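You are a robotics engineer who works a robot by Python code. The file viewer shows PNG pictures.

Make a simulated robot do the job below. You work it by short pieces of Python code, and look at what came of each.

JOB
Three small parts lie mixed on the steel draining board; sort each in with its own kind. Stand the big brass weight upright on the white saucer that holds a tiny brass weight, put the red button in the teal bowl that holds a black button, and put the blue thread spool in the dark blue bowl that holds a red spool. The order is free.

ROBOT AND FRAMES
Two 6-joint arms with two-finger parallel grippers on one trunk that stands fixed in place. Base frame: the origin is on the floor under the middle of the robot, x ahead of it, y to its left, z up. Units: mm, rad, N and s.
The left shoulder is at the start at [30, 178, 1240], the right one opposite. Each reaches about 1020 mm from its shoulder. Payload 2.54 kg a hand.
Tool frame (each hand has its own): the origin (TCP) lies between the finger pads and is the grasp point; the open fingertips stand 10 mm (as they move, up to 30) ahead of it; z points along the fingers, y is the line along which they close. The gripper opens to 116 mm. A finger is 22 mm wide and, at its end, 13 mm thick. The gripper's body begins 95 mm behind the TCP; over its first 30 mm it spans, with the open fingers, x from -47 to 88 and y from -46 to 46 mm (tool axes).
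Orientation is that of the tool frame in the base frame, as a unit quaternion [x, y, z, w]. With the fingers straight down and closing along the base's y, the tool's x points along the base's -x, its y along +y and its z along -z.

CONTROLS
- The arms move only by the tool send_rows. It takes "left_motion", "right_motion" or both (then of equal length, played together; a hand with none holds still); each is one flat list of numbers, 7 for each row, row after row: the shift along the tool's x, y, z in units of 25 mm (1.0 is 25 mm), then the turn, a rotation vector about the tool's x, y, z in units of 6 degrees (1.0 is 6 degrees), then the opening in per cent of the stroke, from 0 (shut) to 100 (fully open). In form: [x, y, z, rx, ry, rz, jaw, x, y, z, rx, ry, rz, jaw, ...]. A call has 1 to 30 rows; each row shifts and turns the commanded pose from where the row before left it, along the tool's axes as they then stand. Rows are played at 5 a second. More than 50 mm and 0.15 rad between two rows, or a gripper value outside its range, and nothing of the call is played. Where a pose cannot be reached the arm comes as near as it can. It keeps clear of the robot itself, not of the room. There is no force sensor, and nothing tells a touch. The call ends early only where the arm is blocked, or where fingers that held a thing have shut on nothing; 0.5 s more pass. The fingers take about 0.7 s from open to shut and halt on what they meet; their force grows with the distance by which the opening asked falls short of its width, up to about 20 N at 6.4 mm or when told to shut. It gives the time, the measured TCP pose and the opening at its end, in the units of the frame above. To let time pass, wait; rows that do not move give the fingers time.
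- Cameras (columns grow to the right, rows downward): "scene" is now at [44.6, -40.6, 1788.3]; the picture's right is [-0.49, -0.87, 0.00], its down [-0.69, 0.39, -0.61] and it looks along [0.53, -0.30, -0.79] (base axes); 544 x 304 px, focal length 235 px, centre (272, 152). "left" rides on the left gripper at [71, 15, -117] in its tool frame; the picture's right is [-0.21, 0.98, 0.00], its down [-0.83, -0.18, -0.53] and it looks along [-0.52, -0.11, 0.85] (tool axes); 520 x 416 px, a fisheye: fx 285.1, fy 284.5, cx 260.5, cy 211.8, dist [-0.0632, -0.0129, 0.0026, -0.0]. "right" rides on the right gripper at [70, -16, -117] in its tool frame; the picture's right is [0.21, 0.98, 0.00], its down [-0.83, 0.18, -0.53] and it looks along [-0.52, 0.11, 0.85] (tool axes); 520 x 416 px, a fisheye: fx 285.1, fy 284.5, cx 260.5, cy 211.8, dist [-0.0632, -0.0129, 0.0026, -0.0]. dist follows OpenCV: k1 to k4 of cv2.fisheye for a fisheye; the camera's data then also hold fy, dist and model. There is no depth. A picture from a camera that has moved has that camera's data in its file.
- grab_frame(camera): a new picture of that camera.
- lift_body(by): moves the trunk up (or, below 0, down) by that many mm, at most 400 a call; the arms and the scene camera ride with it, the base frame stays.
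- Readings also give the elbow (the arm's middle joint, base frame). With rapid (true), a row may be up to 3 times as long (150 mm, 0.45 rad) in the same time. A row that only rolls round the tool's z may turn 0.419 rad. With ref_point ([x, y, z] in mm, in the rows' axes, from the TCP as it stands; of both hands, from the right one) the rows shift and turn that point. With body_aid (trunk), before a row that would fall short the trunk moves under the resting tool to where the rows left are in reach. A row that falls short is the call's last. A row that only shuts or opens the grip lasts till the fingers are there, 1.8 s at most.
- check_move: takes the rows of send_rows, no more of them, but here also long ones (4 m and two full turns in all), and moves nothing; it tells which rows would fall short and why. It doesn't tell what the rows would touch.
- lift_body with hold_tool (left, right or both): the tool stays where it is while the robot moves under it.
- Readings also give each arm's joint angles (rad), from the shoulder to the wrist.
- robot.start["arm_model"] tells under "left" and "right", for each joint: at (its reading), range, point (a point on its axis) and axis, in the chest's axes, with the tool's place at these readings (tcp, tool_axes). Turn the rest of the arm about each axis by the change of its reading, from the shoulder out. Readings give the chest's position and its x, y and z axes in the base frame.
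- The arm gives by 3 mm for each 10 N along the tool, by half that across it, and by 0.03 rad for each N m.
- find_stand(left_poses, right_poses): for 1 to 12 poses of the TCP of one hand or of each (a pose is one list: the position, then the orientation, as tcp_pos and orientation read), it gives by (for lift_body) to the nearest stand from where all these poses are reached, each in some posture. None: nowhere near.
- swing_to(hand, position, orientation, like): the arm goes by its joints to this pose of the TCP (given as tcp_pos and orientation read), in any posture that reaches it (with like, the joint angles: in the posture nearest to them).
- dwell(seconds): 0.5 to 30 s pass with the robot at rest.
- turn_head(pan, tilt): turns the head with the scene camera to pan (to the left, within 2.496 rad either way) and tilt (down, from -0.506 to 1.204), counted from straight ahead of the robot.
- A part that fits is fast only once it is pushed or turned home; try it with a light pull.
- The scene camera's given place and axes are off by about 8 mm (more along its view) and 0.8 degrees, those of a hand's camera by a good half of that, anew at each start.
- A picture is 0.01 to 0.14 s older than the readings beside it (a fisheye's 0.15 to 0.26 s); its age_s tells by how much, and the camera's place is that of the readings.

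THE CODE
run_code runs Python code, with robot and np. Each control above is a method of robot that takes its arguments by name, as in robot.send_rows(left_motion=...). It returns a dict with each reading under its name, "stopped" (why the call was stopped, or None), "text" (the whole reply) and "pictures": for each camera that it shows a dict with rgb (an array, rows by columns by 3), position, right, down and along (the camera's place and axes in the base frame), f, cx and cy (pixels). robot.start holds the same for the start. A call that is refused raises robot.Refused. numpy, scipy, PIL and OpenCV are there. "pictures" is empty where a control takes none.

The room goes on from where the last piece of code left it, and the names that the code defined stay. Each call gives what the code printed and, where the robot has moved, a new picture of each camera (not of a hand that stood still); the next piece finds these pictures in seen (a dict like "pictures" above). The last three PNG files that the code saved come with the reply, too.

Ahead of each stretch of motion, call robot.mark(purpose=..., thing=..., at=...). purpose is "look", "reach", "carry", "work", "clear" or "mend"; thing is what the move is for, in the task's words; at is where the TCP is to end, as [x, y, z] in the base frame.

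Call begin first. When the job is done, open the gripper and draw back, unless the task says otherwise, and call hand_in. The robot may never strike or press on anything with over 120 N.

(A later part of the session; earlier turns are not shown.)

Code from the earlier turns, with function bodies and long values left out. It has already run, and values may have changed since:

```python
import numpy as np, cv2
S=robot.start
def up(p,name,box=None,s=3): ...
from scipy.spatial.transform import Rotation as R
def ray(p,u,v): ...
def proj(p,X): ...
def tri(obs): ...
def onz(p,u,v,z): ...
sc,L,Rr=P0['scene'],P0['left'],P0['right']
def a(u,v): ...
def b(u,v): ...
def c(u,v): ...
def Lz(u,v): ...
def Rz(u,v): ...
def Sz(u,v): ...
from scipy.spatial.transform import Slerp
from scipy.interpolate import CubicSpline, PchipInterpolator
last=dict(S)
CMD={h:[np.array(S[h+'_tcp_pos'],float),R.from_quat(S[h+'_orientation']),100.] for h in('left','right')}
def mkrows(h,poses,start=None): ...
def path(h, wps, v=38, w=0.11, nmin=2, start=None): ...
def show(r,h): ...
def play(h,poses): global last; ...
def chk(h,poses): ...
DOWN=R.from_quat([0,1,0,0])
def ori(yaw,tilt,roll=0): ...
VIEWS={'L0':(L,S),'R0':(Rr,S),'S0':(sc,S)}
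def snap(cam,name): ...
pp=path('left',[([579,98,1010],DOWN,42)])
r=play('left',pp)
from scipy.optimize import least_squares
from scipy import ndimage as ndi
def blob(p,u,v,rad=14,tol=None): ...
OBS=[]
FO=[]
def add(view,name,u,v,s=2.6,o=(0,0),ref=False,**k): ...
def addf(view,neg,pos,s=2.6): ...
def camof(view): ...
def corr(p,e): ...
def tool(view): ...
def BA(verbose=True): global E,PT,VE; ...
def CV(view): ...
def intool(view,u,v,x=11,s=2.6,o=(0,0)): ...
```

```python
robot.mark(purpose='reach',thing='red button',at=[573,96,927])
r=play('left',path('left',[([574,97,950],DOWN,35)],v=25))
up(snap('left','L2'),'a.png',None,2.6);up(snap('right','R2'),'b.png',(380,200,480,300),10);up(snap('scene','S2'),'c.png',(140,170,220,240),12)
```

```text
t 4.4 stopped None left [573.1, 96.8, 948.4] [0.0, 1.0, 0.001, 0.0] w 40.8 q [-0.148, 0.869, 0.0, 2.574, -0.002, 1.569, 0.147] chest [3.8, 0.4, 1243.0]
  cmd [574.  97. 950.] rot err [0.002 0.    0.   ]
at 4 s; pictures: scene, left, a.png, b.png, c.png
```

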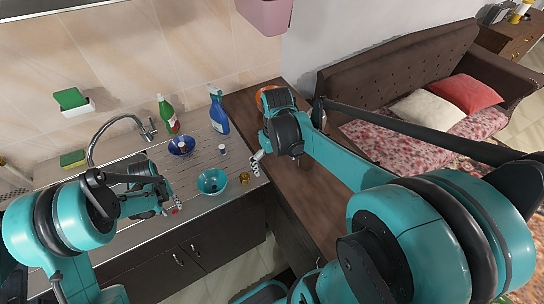

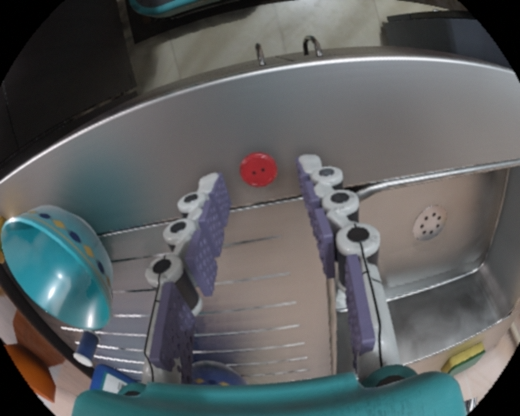

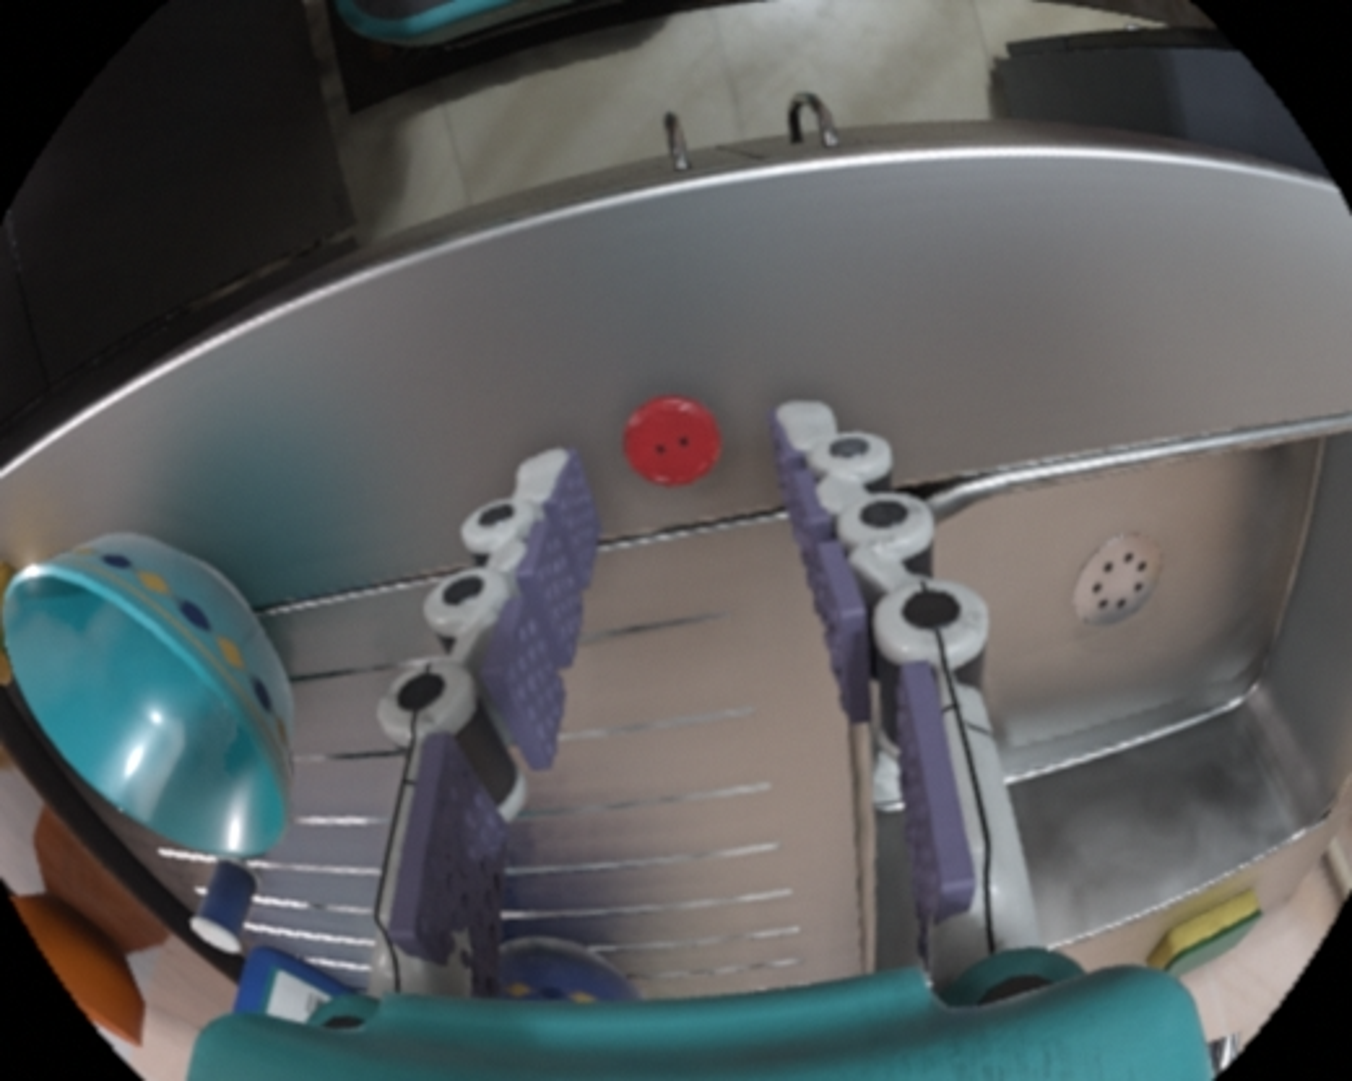

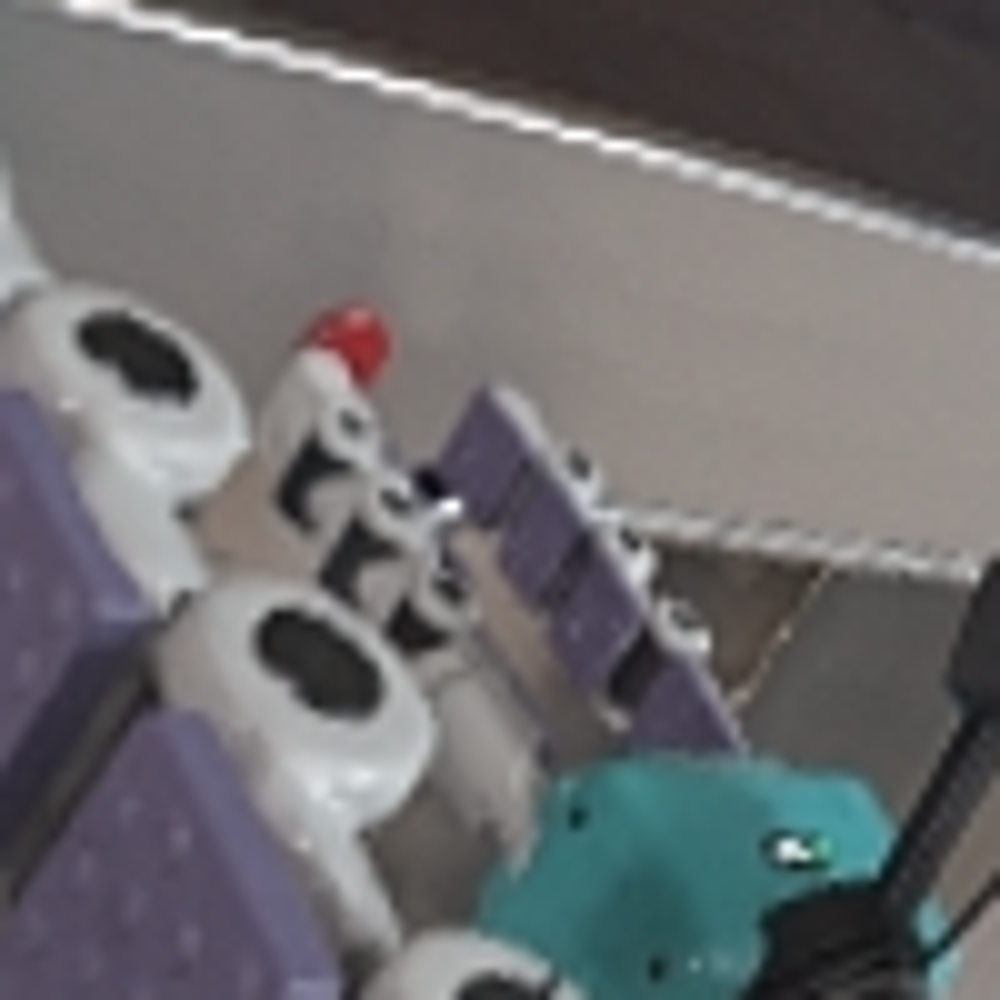

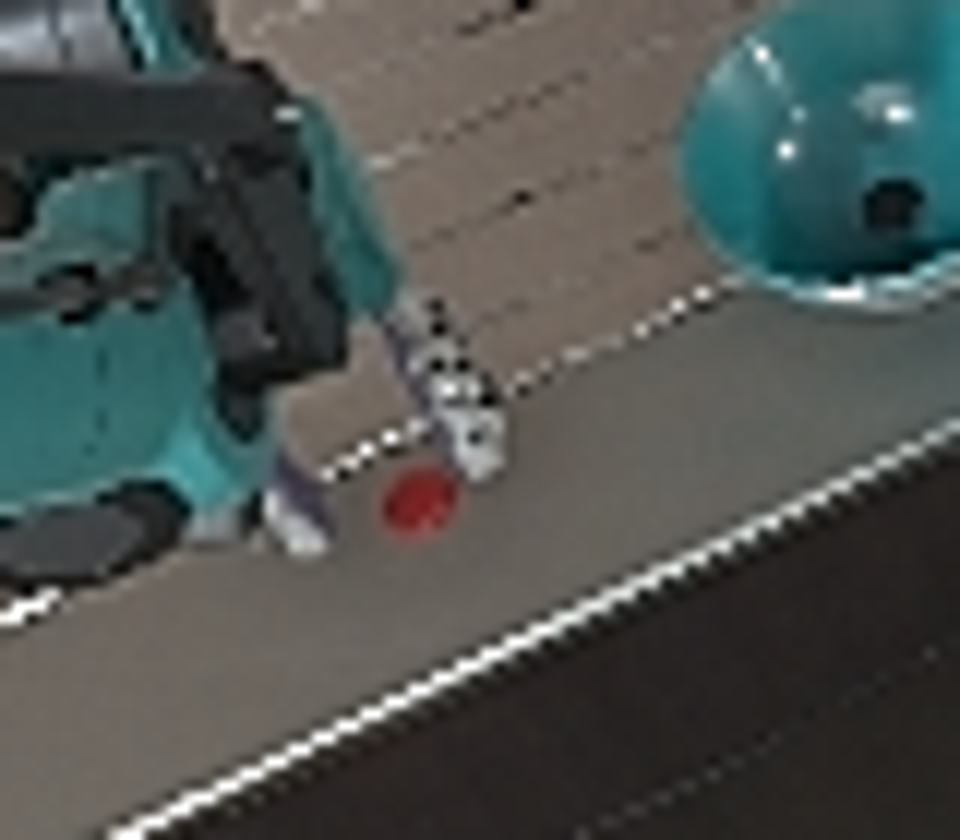

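```python
def redblob(p,u,v,rad=30):
    im=cv2.resize(p['rgb'].astype(np.float32),None,fx=4,fy=4,interpolation=cv2.INTER_CUBIC)
    g=im[...,0]-(im[...,1]+im[...,2])/2
    U,V=int((u+.5)*4),int((v+.5)*4);r=rad*4;w=g[V-r:V+r,U-r:U+r]
    hi=np.median(w[w>70]);m=ndi.binary_fill_holes(w>(hi+np.median(w))/2);ys,xs=np.nonzero(m)
    return (xs.mean()+U-r+.5)/4-.5,(ys.mean()+V-r+.5)/4-.5,2*np.sqrt(m.sum()/np.pi)/4
OBS=[o for o in OBS if not(o[1]=='button' and o[0][0]=='L')]
dd={}
for v,q in dict(L0=(789,362),L1=(671,352),L2=(672,441)).items():
    u,w,d=redblob(VIEWS[v][0],q[0]/2.6,q[1]/2.6);OBS.append((v,'button',u,w));dd[v]=d;print(v,u,w,d)
add('L2','spool',215,935);add('L1','drain',1082,525);add('L2','drain',1120,581)
add('L1','h1',661,356.5);add('L1','h2',679.5,350.5);add('L2','h1',660.5,449.5);add('L2','h2',684,441.5)
addf('L2',[(496,517),(463,591),(421,691)],[(849,448),(884,514),(933,609)])
BA()
for v in dd: print(v,dd[v]/285*np.linalg.norm(CV(v)['position']-PT['button']))
print(intool('L2',574,449),intool('L2',772,410),intool('L2',601,530,-11))
print(tri([(CV('L2'),772/2.6-.5,410/2.6-.5),(CV('R2'),380+48.6-.5,200+38.4-.5)]))
up(VIEWS['L2'][0],'a.png',(200,130,330,220),9)
```

```text
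L0 302.90776147168253 139.28756717651922 13.874361378803979
L1 257.38025924351894 134.9922970675733 27.36755674499387
L2 258.1044851295171 169.35251838823154 35.27313095857655
left [-0.5 -2.   2.1 -9.8  5.8 -4.8] [0.5 2.4 3.7 3.8 3.7 1.5]
right [ 1.9 -1.2 -9.9 -0.5  5.7  3.3] [0.7 2.4 3.9 4.  3.7 1.6]
scene [ 2.  -2.5  2.3  4.5  9.9 -0.4] [5.2 5.1 5.6 5.2 5.2 4.8]
black [599.1 -81.5 900.9] [2.2 1.3 4.1]
button [573.5  95.5 901.1] [2.2 0.7 4.5]
corner [ 515.1 -304.4  888.7] [2.5 1.5 5. ]
drain [781.1 333.2 746.1] [ 9.7  7.7 12.6]
h1 [572.1  93.  907.8] [2.8 0.9 6.6]
h2 [571.6  98.7 906.9] [2.9 0.8 6.7]
knob [ 568.7 -211.7  944.8] [2.2 1.2 4.1]
rspool [856.7 -30.  950.3] [3.2 1.4 4.6]
sinkb [948.7 132.  900.5] [5.3 1.7 5.3]
sinkf [602.7 132.8 893.8] [2.9 1.5 5.2]
spool [ 757.8 -187.2  943.9] [2.5 1.4 4.3]
[10.7 10.6 10.4] {'L0': ([[71.8, -13.6], [71.8, -38.1], [72.2, -62.6]], 116.1), 'L1': ([[38.3, 6.1], [38.9, -18.4], [39.6, -42.9]], 49.2), 'L2': ([[33.7, 3.5], [34.3, -20.9], [34.9, -45.4]], 40.8), 'R0': ([[72.0, -15.2], [72.7, -39.7], [73.4, -64.1]], 115.9)}
big res [(('R0', 'rspool'), array([0.3, 1.6]))] rms 0.3072513015404034
L0 22.2775025127855
L1 22.290181294758913
L2 22.14290119128836
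[ 11.  -20.3  26.1] [11.  22.3 26.2] [-11.  -20.4  28.3]
(array([561.8, 119.4, 920.6]), [0.3, 0.3])
at 4 s; pictures: a.png
```

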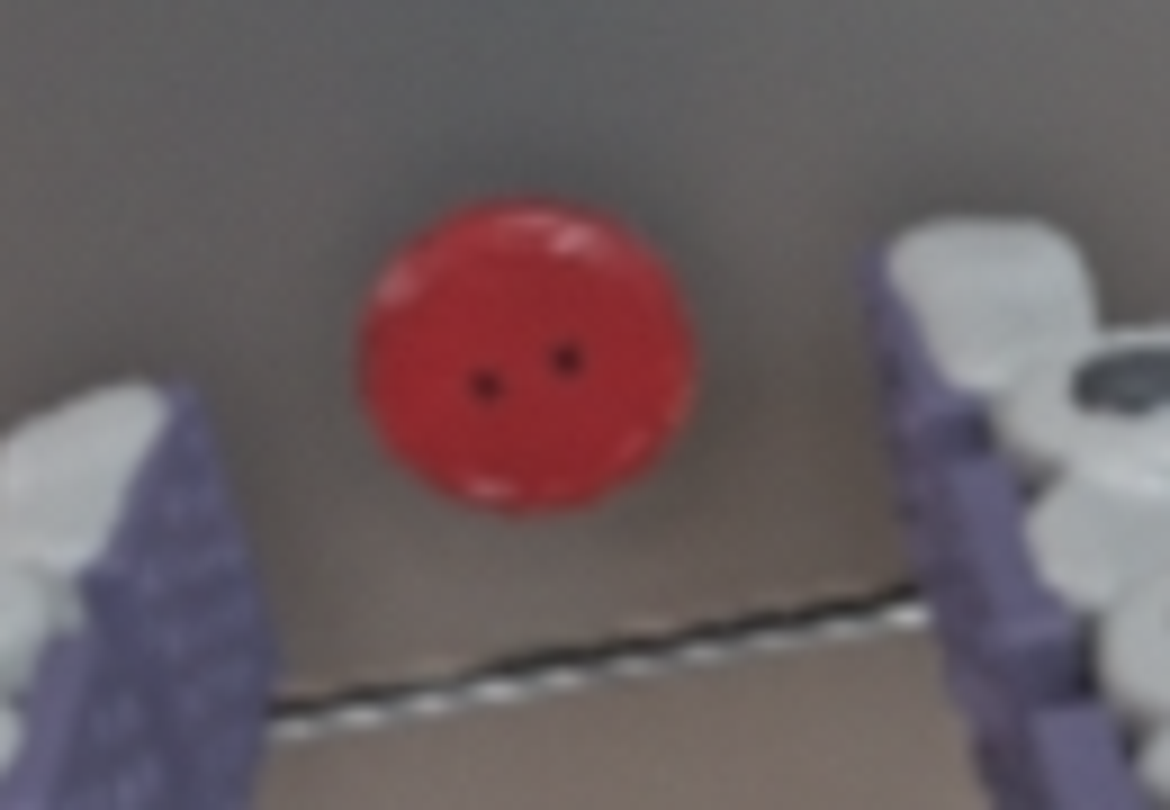

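```python
for v in('L0','L1','L2'):
    print(v,[intool(f[0],f[3]+.5,f[4]+.5,x=10.6,s=1).tolist() for f in FO if f[0]==v])
for x in (11,15,20): print(x,intool('L2',340,1030,x),intool('L2',1025,1003,x))
print('link lines')
for v,l in dict(L0=[(200,815),(327,1000),(1230,670),(1080,965)],L1=[(392,715),(366,920),(967,625),(1000,945)],L2=[(415,712),(378,915),(938,628),(992,950)]).items():
    print(v,[intool(v,*q,x=10).tolist() for q in l])
```

```text
L0 [[10.6, -75.1, -13.1], [10.6, -75.6, -37.8], [10.6, -76.5, -62.4], [10.6, 70.8, -12.8], [10.6, 71.3, -37.9], [10.6, 71.6, -63.0]]
L1 [[10.6, -38.1, 6.3], [10.6, -38.8, -18.4], [10.6, -39.4, -43.3], [10.6, 38.5, 6.6], [10.6, 39.0, -18.3], [10.6, 39.5, -43.2]]
L2 [[10.6, -33.2, 3.3], [10.6, -33.9, -21.2], [10.6, -34.5, -45.7], [10.6, 33.8, 3.4], [10.6, 34.4, -21.0], [10.6, 34.9, -45.5]]
11 [ 11.  -31.6 -97.6] [ 11.   31.1 -98.8]
15 [ 15.  -28.5 -98.9] [  15.   30. -100.]
20 [  20.   -24.6 -100.4] [  20.    28.6 -101.5]
link lines
L0 [[10.0, -73.4, -65.3], [10.0, -38.8, -91.8], [10.0, 68.5, -66.0], [10.0, 34.9, -94.8]]
L1 [[10.0, -39.6, -46.2], [10.0, -33.4, -80.5], [10.0, 39.2, -46.2], [10.0, 30.6, -90.0]]
L2 [[10.0, -34.7, -48.8], [10.0, -31.0, -81.9], [10.0, 35.0, -48.4], [10.0, 29.6, -92.2]]
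at 4 s; pictures: none, as the robot has not moved
```

```python
for v in('L0','L1','L2','R0','R1','R2'):
    P,Q,W=tool(v);p=VIEWS[v][0];M=np.array([p['right'],p['down'],p['along']]).T
    print(v,P,p['position'],Q.inv().apply(p['position']-P).round(1),(Q.inv()*R.from_matrix(M)).as_rotvec().round(4))
r=robot.grab_frame(camera='left');print(r.keys(),r['text'],r['pictures']['left']['position'],seen['left']['position'])
```

```text
L0 [ 494.1   44.6 1216.4] [ 423.1   57.2 1334.2] [  71.2   12.6 -117.7] [-0.4043 -0.5     1.7344]
L1 [ 577.6   97.1 1007.7] [ 506.3  112.2 1125.1] [  71.1   15.3 -117.5] [-0.4036 -0.5024  1.7349]
L2 [573.1  96.8 948.4] [ 503.3  112.  1067.5] [  69.8   15.4 -119.1] [-0.401  -0.5022  1.7349]
R0 [ 412.7 -266.3 1181.6] [ 341.8 -282.9 1298.8] [  71.1  -16.6 -117.1] [-0.474  -0.3803  1.3167]
R1 [ 412.5 -265.9 1181.6] [ 341.8 -282.6 1298.9] [  70.9  -16.7 -117.2] [-0.4736 -0.3793  1.3169]
R2 [ 412.5 -266.  1181.6] [ 341.7 -282.6 1298.9] [  71.   -16.6 -117.2] [-0.4737 -0.3794  1.3169]
dict_keys(['stopped', 'text', 'taken', 'pictures']) taken [ 503.3  112.  1067.5] [ 503.3  112.  1067.5]
at 4 s; pictures: none, as the robot has not moved
```

```python
OFF={'left':(np.array([71,15,-117.3]),R.from_rotvec([-0.403,-0.5015,1.7347])),'right':(np.array([70.3,-16.2,-117.1]),R.from_rotvec([-0.4738,-0.3796,1.3168]))}
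def tool(view):
    h=camof(view);p,r=VIEWS[view];M=np.array([p['right'],p['down'],p['along']]).T
    Q=R.from_matrix(M)*OFF[h][1].inv();return p['position']-Q.apply(OFF[h][0]),Q,r[h+'_width']
BA()
for v in dd: print(v,dd[v]/285*np.linalg.norm(CV(v)['position']-PT['button']))
print(intool('L2',574,449),intool('L2',772,410),intool('L2',601,530,-11),intool('L0',398,527),intool('L0',968,419))
P,Q,W=tool('L2');print(P,Q.inv().apply(PT['button']-P))
```

```text
left [  0.2  -0.6   3.2 -11.6   0.9  -3.7] [0.4 2.1 3.6 3.6 2.8 1.2]
right [ 2.2 -1.  -9.5 -2.2  2.1  3.5] [0.6 2.3 3.8 4.3 3.1 1.6]
scene [ 1.9 -2.8  2.5  5.8 10.6  0.4] [5.2 5.3 5.6 5.4 5.2 4.8]
black [600.8 -82.9 901. ] [1.9 1.1 4.1]
button [575.9  94.7 900. ] [2.  0.6 4.4]
corner [ 516.  -305.4  889.9] [2.2 1.4 4.9]
drain [784.8 331.6 744.5] [ 9.8  7.7 12.6]
h1 [574.4  92.2 906.9] [2.7 0.8 6.5]
h2 [574.  98. 906.] [2.7 0.7 6.6]
knob [ 569.8 -212.9  945.6] [1.9 1.1 4. ]
rspool [858.4 -31.7 950.9] [2.9 1.2 4.5]
sinkb [950.6 129.7 900.9] [5.  1.4 5.2]
sinkf [605.  131.5 893.3] [2.6 1.4 5.1]
spool [ 758.9 -188.7  945. ] [2.2 1.3 4.3]
[10.8 10.8 10.7] {'L0': ([[70.3, -16.3], [70.8, -40.3], [71.4, -64.2]], 116.1), 'L1': ([[37.1, 2.7], [37.6, -21.3], [38.2, -45.3]], 49.2), 'L2': ([[32.9, 3.1], [33.6, -20.9], [34.2, -44.8]], 40.8), 'R0': ([[70.5, -17.6], [71.0, -41.6], [71.6, -65.5]], 115.9)}
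big res [(('R0', 'rspool'), array([0.2, 1.6]))] rms 0.305039012652965
L0 22.32464446852739
L1 22.401044497072288
L2 22.29057097180634
[ 11.  -20.4  25.9] [11.  21.5 25.8] [-11.  -20.7  28.5] [ 11.  -56.1   7. ] [11.  57.2  6.4]
[574.17600988  97.02812529 950.12144919] [-1.79955808 -2.4028169  50.16667406]
at 4 s; pictures: none, as the robot has not moved
```

```python
robot.mark(purpose='reach',thing='red button',at=[575.5,95,926.5])
r=play('left',path('left',[([575.5,95,926.5],DOWN,35)],v=10))
p=snap('left','L3');print(tool('L3')[0]);up(p,'a.png',(180,120,360,250),7);up(snap('right','R3'),'b.png',(380,200,480,300),10);up(snap('scene','S3'),'c.png',(140,170,220,240),12)
print(redblob(p,258,190))
```

```text
t 5.7 stopped None left [575.3, 96.2, 929.6] [0.0, 1.0, 0.0, 0.001] w 41.3 q [-0.15, 0.923, 0.0, 2.606, 0.0, 1.567, 0.15] chest [2.3, -1.1, 1243.0]
  cmd [575.5  95.  926.5] rot err [ 0.    -0.002  0.   ]
[576.54559322  95.54414509 929.90423265]
(np.float64(259.8233667017914), np.float64(178.8776606954689), np.float64(38.863612929604045))
at 6 s; pictures: scene, left, a.png, b.png, c.png
```

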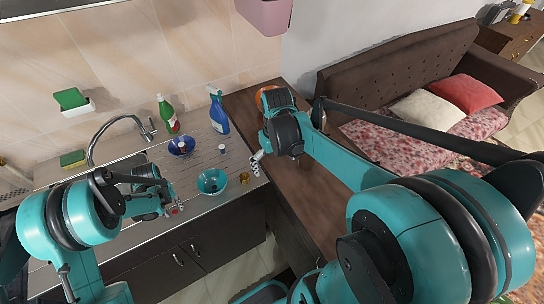

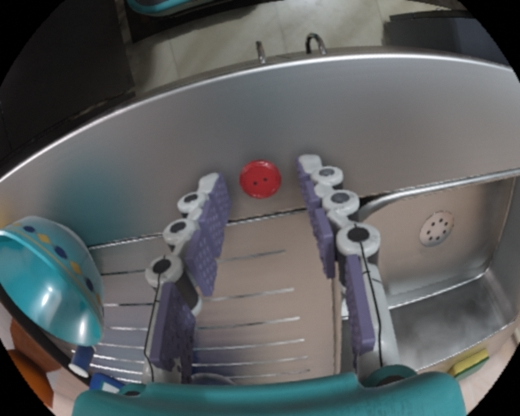

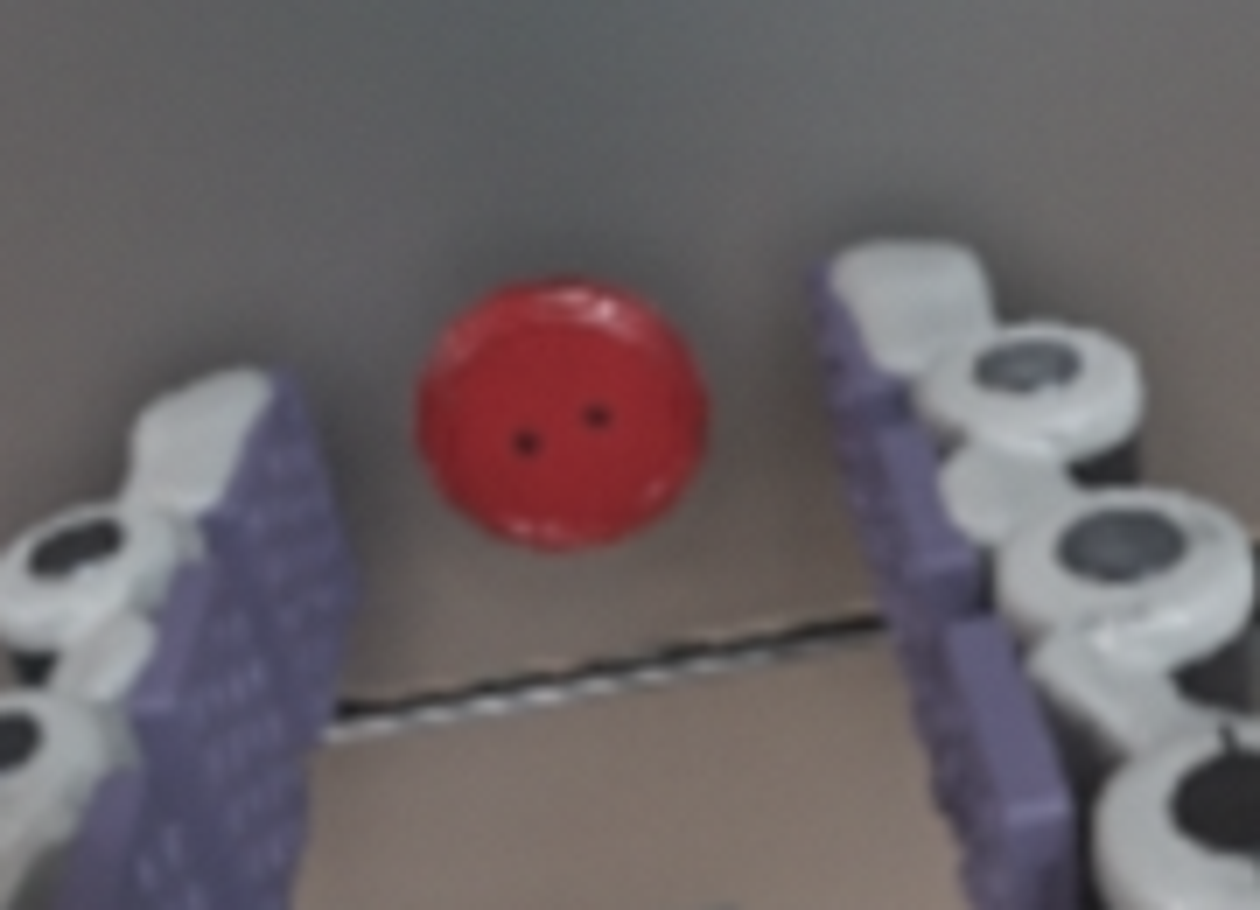

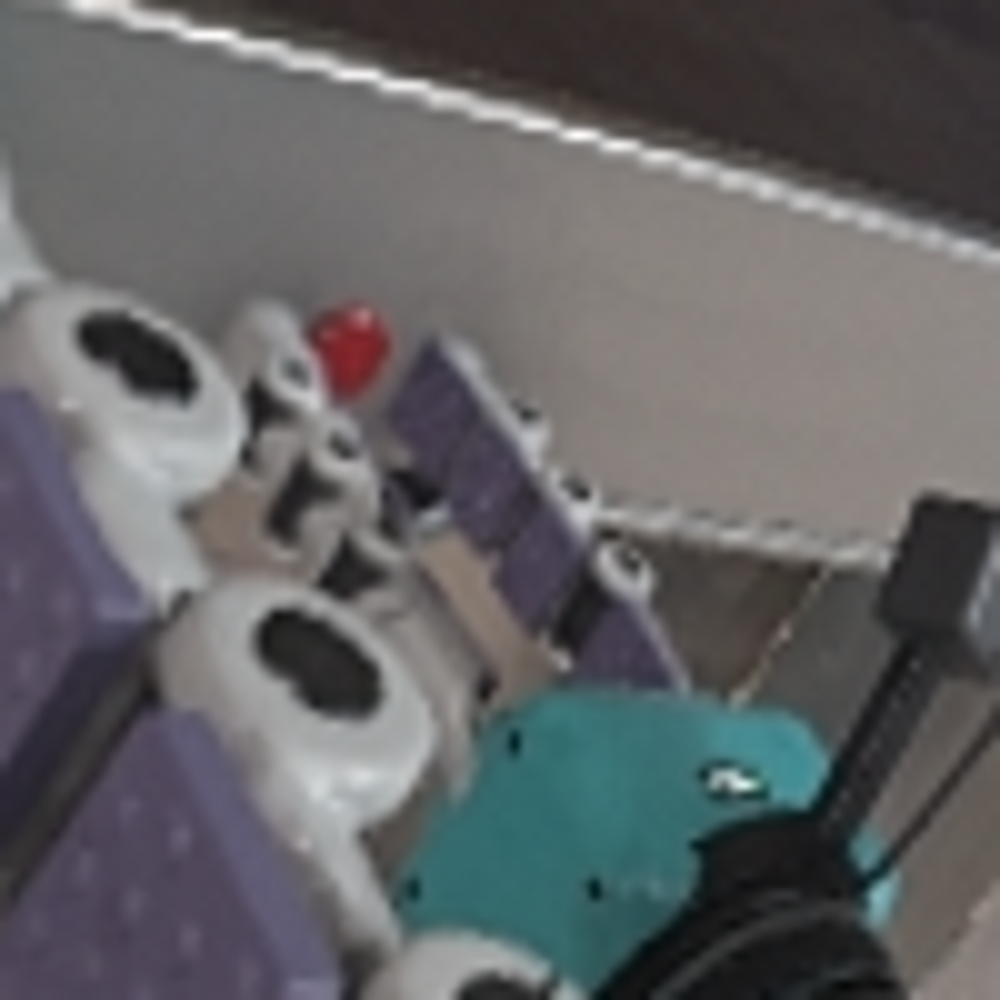

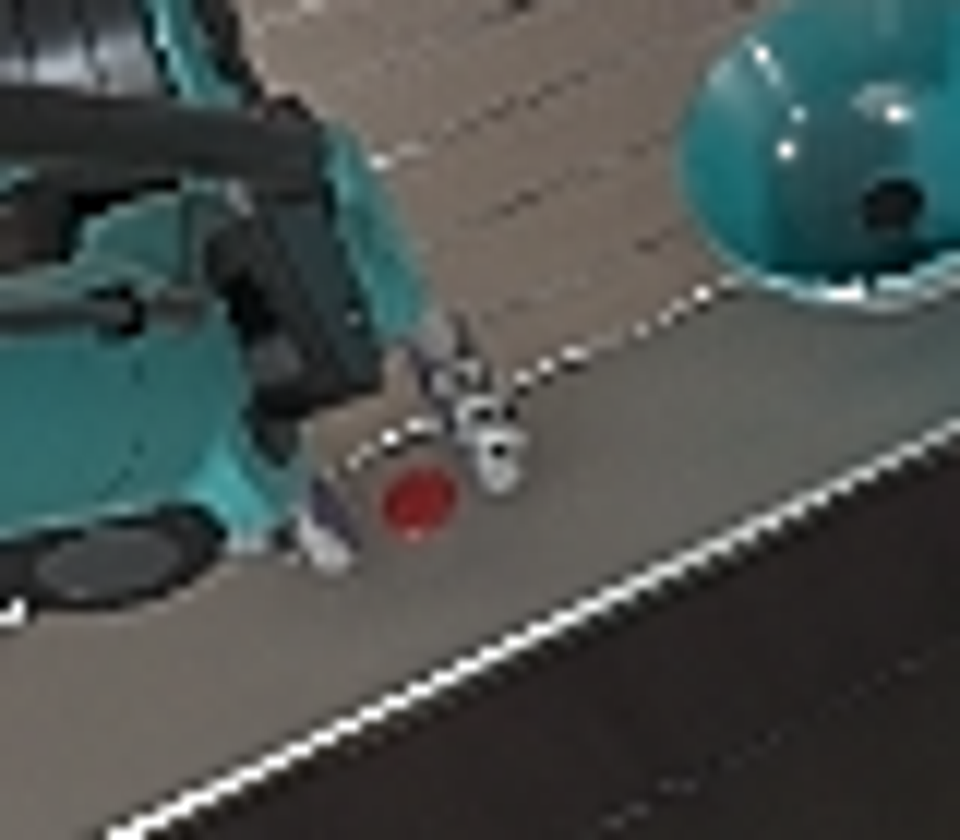

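```python
robot.mark(purpose='reach',thing='red button',at=[575.5,95,930])
r=play('left',[([575.5,95,929.7],DOWN,30)])
snap('left','tmp');z=(tool('tmp')[0][2]+r['left_tcp_pos'][2])/2;print(z)
if z<931.5:
    r=play('left',[([575.5,95,929.7],DOWN,20),([575.5,95,929.7],DOWN,11)])
p=snap('left','L4');print(tool('L4')[0]);up(p,'a.png',(180,120,360,250),7);up(snap('right','R4'),'b.png',(380,200,480,300),10)
```

```text
t 6.6 stopped None left [575.4, 96.3, 929.8] [0.0, 1.0, 0.0, 0.0] w 34.5 q [-0.15, 0.922, 0.0, 2.604, 0.0, 1.569, 0.148] chest [2.4, -0.3, 1242.3]
  cmd [575.5  95.  929.7] rot err [0. 0. 0.]
Traceback (most recent call last):
  File "code12", line 4, in <module>
    snap('left','tmp');z=(tool('tmp')[0][2]+r['left_tcp_pos'][2])/2;print(z)
                          ~~~~^^^^^^^
  File "code10", line 4, in tool
    h=camof(view);p,r=VIEWS[view];M=np.array([p['right'],p['down'],p['along']]).T
  File "code5", line 38, in camof
    def camof(view): return {'L':'left','R':'right','S':'scene'}[view[0]]
                            ~~~~~~~~~~~~~~~~~~~~~~~~~~~~~~~~~~~~^^^^^^^^^
KeyError: 't'
at 7 s; pictures: scene, left
```

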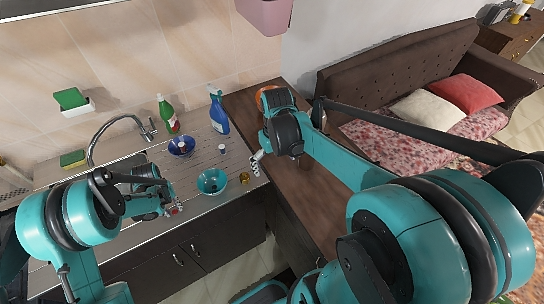

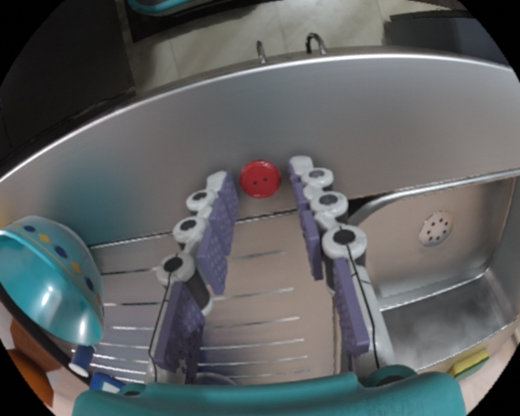

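```python
r=play('left',[([575.5,95,929.7],DOWN,20),([575.5,95,929.7],DOWN,11)])
p=snap('left','L4');print(tool('L4')[0]);up(p,'a.png',(180,120,360,250),7)
# rim circles of the bowls
def fitcirc(pts,x0):
    def res(x):
        out=[]
        for p,u,v in pts:
            t=np.linspace(0,2*np.pi,361);c=np.array([proj(p,[x[0]+x[3]*np.cos(a),x[1]+x[3]*np.sin(a),x[2]]) for a in t[::4]])
            out.append(cv2.pointPolygonTest((c*100).astype(np.float32),(u*100,v*100),True)/100)
        return out
    s=least_squares(res,x0,diff_step=1e-3);return s.x.round(1),np.round(s.fun,1)
def pts(view,l,s=2.6,o=(0,0)): return [(CV(view),o[0]+u/s-.5,o[1]+v/s-.5) for u,v in l]
print('teal',fitcirc(pts('L0',[(410,480),(612,495),(500,397),(520,580)])+pts('L1',[(80,530),(150,448),(341,640),(270,731)])+pts('S1',[(484,515),(637,500),(560,575),(565,440)],5,(100,80))+pts('R0',[(797,662),(865,723)]),[600,-78,955,62]))
print('blue',fitcirc(pts('L0',[(602,755),(762,755),(682,698),(682,807)])+pts('R0',[(764,880),(898,858),(828,832),(825,902)])+pts('S1',[(339,338),(478,315),(415,274)],5,(100,80))+pts('L1',[(666,962),(580,996)]),[850,-30,950,62]))
```

```text
t 7.6 stopped None left [575.1, 95.9, 929.7] [0.0, 1.0, 0.001, -0.001] w 23.7 q [-0.152, 0.922, 0.0, 2.604, 0.0, 1.571, 0.15] chest [2.5, -0.2, 1242.3]
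  cmd [575.5  95.  929.7] rot err [0.002 0.002 0.   ]
[574.78043047  94.16869865 930.4333689 ]
teal (array([600.9, -82.9, 954.2,  62. ]), array([-0.2,  0.2,  0.4,  0. ,  0.3, -0.2,  0. , -0. ,  0.3, -0.2, -0.8,
       -0.2,  0.3, -0.5]))
blue (array([844.8, -30.7, 956.4,  61.9]), array([ 0.6,  0.2, -1.5, -0.2,  0.1,  0.9,  0.4, -0.2,  0. ,  0.1, -0.4,
        0.1, -0.7]))
at 8 s; pictures: scene, left, a.png
```

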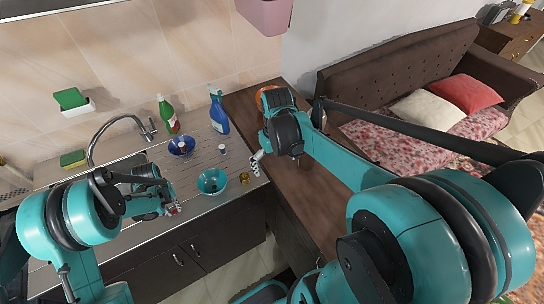

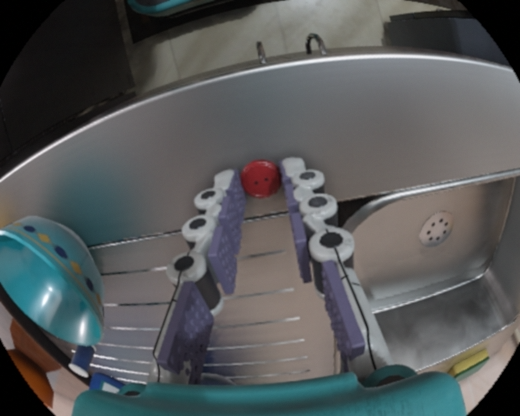

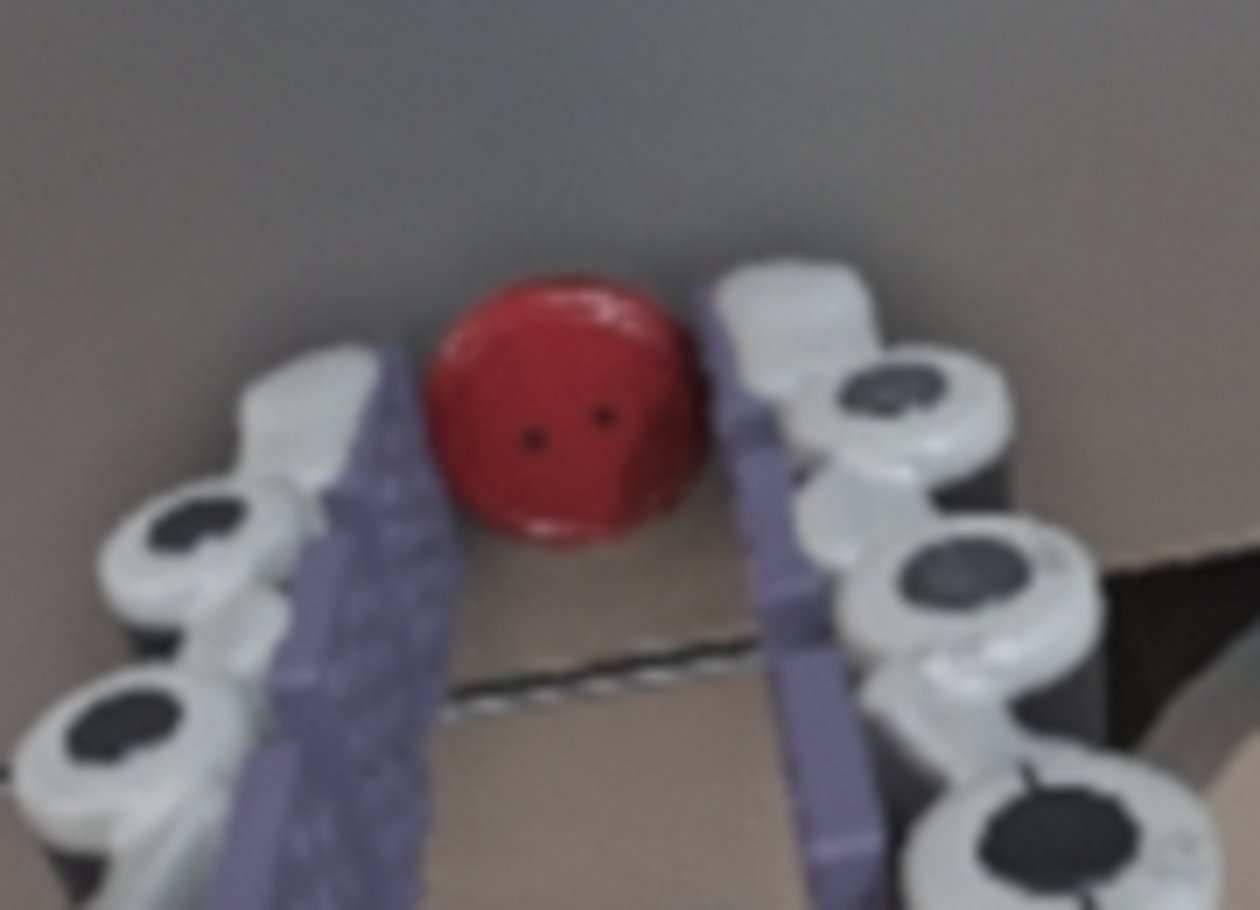

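```python
pp=path('left',[([577,90,985],DOWN,11),([584,20,1020],DOWN,11),([589,-65,1015],DOWN,11),([590,-83,980],DOWN,11)],v=32)
chk('left',pp)
robot.mark(purpose='carry',thing='red button',at=[590,-83,947])
r=play('left',pp)
up(snap('left','L5'),'a.png',None,2.6);up(snap('right','R5'),'b.png',(270,190,400,320),8);up(snap('scene','S5'),'c.png',(170,140,260,220),10)
```

```text
every row is in reach
t 10.7 stopped None left [589.4, -82.4, 978.2] [0.0, 1.0, 0.0, 0.001] w 23.7 q [-0.438, 0.925, 0.0, 2.356, -0.002, 1.566, 0.436] chest [2.5, -0.8, 1242.3]
  cmd [590. -83. 980.] rot err [ 0.    -0.002  0.   ]
at 11 s; pictures: scene, left, a.png, b.png, c.png
```

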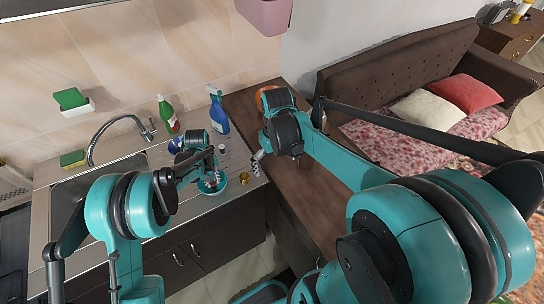

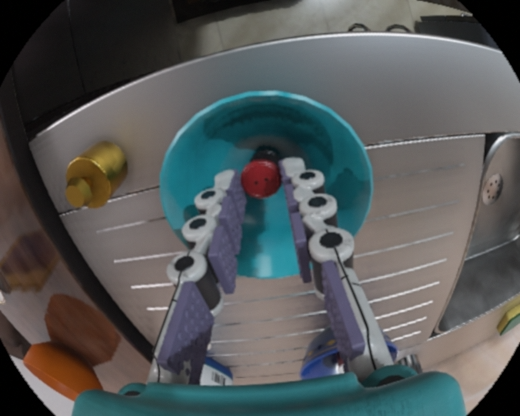

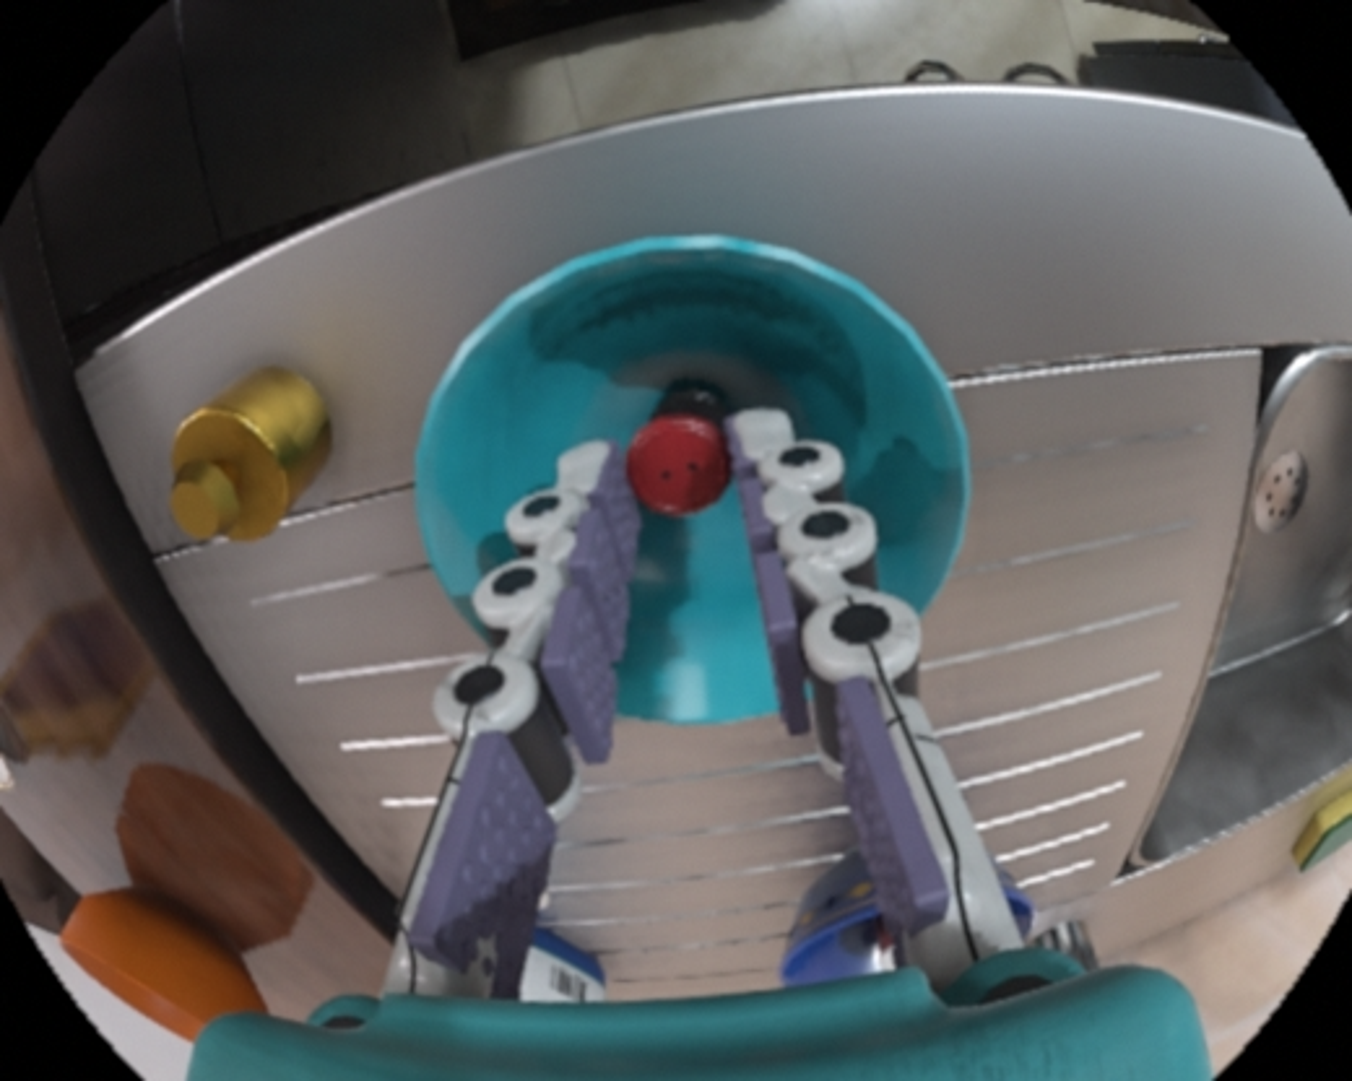

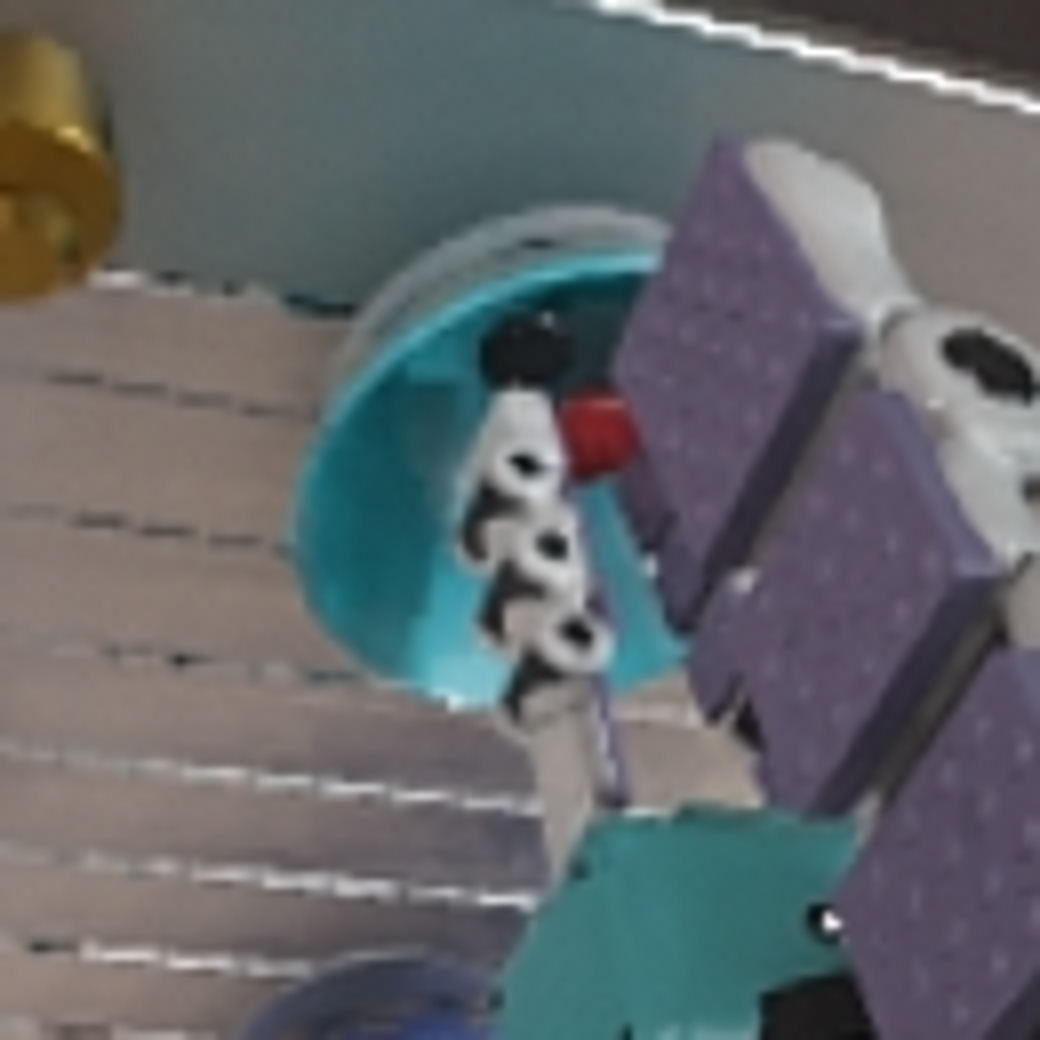

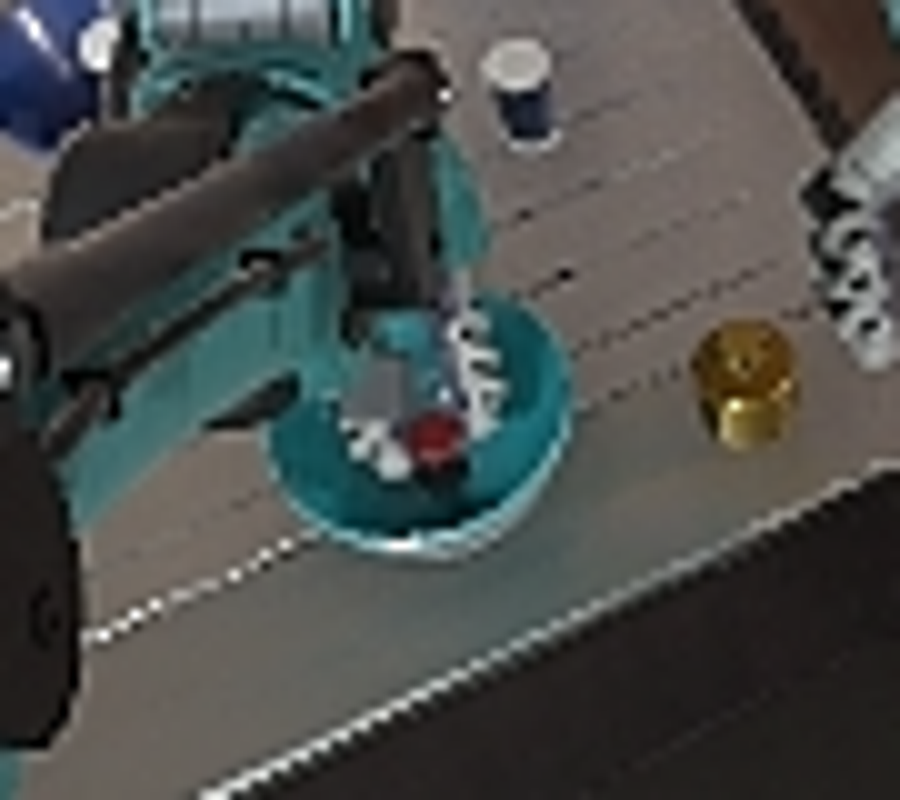

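```python
print('teal',fitcirc(pts('L0',[(410,480),(612,495),(500,397),(520,580)])+pts('L1',[(80,530),(150,448),(341,640),(270,731)])+pts('L5',[(415,480),(970,470),(700,235),(700,724),(490,315),(900,315)]),[600,-78,955,62]))
sil=pts('L2',[(100,538),(140,533),(200,560),(250,608),(290,690),(294,780)])+pts('L1',[(215,433),(290,468),(333,530),(346,580)])
for z in range(900,956,5):
    print(z,[round(float(np.linalg.norm(onz(*s,z)[:2]-[601,-83]))) for s in sil])
```

```text
teal (array([600.6, -81.9, 955.7,  61.9]), array([-0.5,  0.7,  0.3,  0.2,  0.6, -0.6,  0.1,  0.7, -0.3, -0.2,  0.2,
       -0.6,  0.3, -0.2]))
900 [51, 39, 31, 31, 43, 82, 44, 36, 38, 45]
905 [49, 41, 36, 36, 44, 76, 45, 40, 41, 46]
910 [48, 44, 41, 42, 45, 71, 47, 44, 44, 47]
915 [48, 47, 47, 47, 47, 67, 49, 48, 47, 49]
920 [50, 51, 53, 53, 50, 63, 51, 52, 51, 51]
925 [51, 55, 58, 58, 54, 60, 54, 56, 54, 53]
930 [54, 60, 64, 64, 58, 59, 57, 60, 58, 56]
935 [58, 65, 69, 70, 63, 58, 60, 64, 62, 58]
940 [62, 70, 75, 75, 68, 58, 64, 68, 66, 62]
945 [67, 75, 81, 81, 73, 60, 67, 72, 69, 65]
950 [72, 81, 87, 87, 78, 63, 71, 76, 73, 68]
955 [77, 86, 92, 92, 83, 66, 74, 80, 77, 72]
at 11 s; pictures: none, as the robot has not moved
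```

```python
robot.mark(purpose='carry',thing='red button',at=[591,-82,946])
r=play('left',path('left',[([591,-82,946],DOWN,11)],v=14))
robot.mark(purpose='clear',thing='red button',at=[595,-83,1020])
r=play('left',[([591,-82,946],DOWN,27),([591,-82,946],DOWN,27)])
up(snap('left','L6'),'a.png',None,2.6)
print(fitcirc(pts('L0',[(436,695),(473,696),(454,679),(454,712)])+pts('R0',[(659,781),(697,781),(678,766),(678,797)]),[759,-189,945,14]))
```

```text
t 12.2 stopped None left [590.6, -79.9, 945.8] [0.0, 1.0, 0.0, 0.001] w 23.7 q [-0.433, 0.993, 0.0, 2.412, -0.002, 1.566, 0.433] chest [2.5, -0.8, 1242.3]
  cmd [591. -82. 946.] rot err [ 0.    -0.002  0.   ]
t 13.0 stopped None left [590.7, -80.2, 946.0] [0.0, 1.0, 0.0, 0.001] w 31.7 q [-0.435, 0.995, 0.0, 2.41, -0.002, 1.567, 0.435] chest [2.5, -0.8, 1242.3]
  cmd [591. -82. 946.] rot err [ 0.    -0.002  0.   ]
(array([ 760.2, -188.2,  943.7,   16. ]), array([ 0.3,  0.3, -1. , -0.5,  0.7,  0.9, -0.8, -1.1]))
at 13 s; pictures: scene, left, a.png
```

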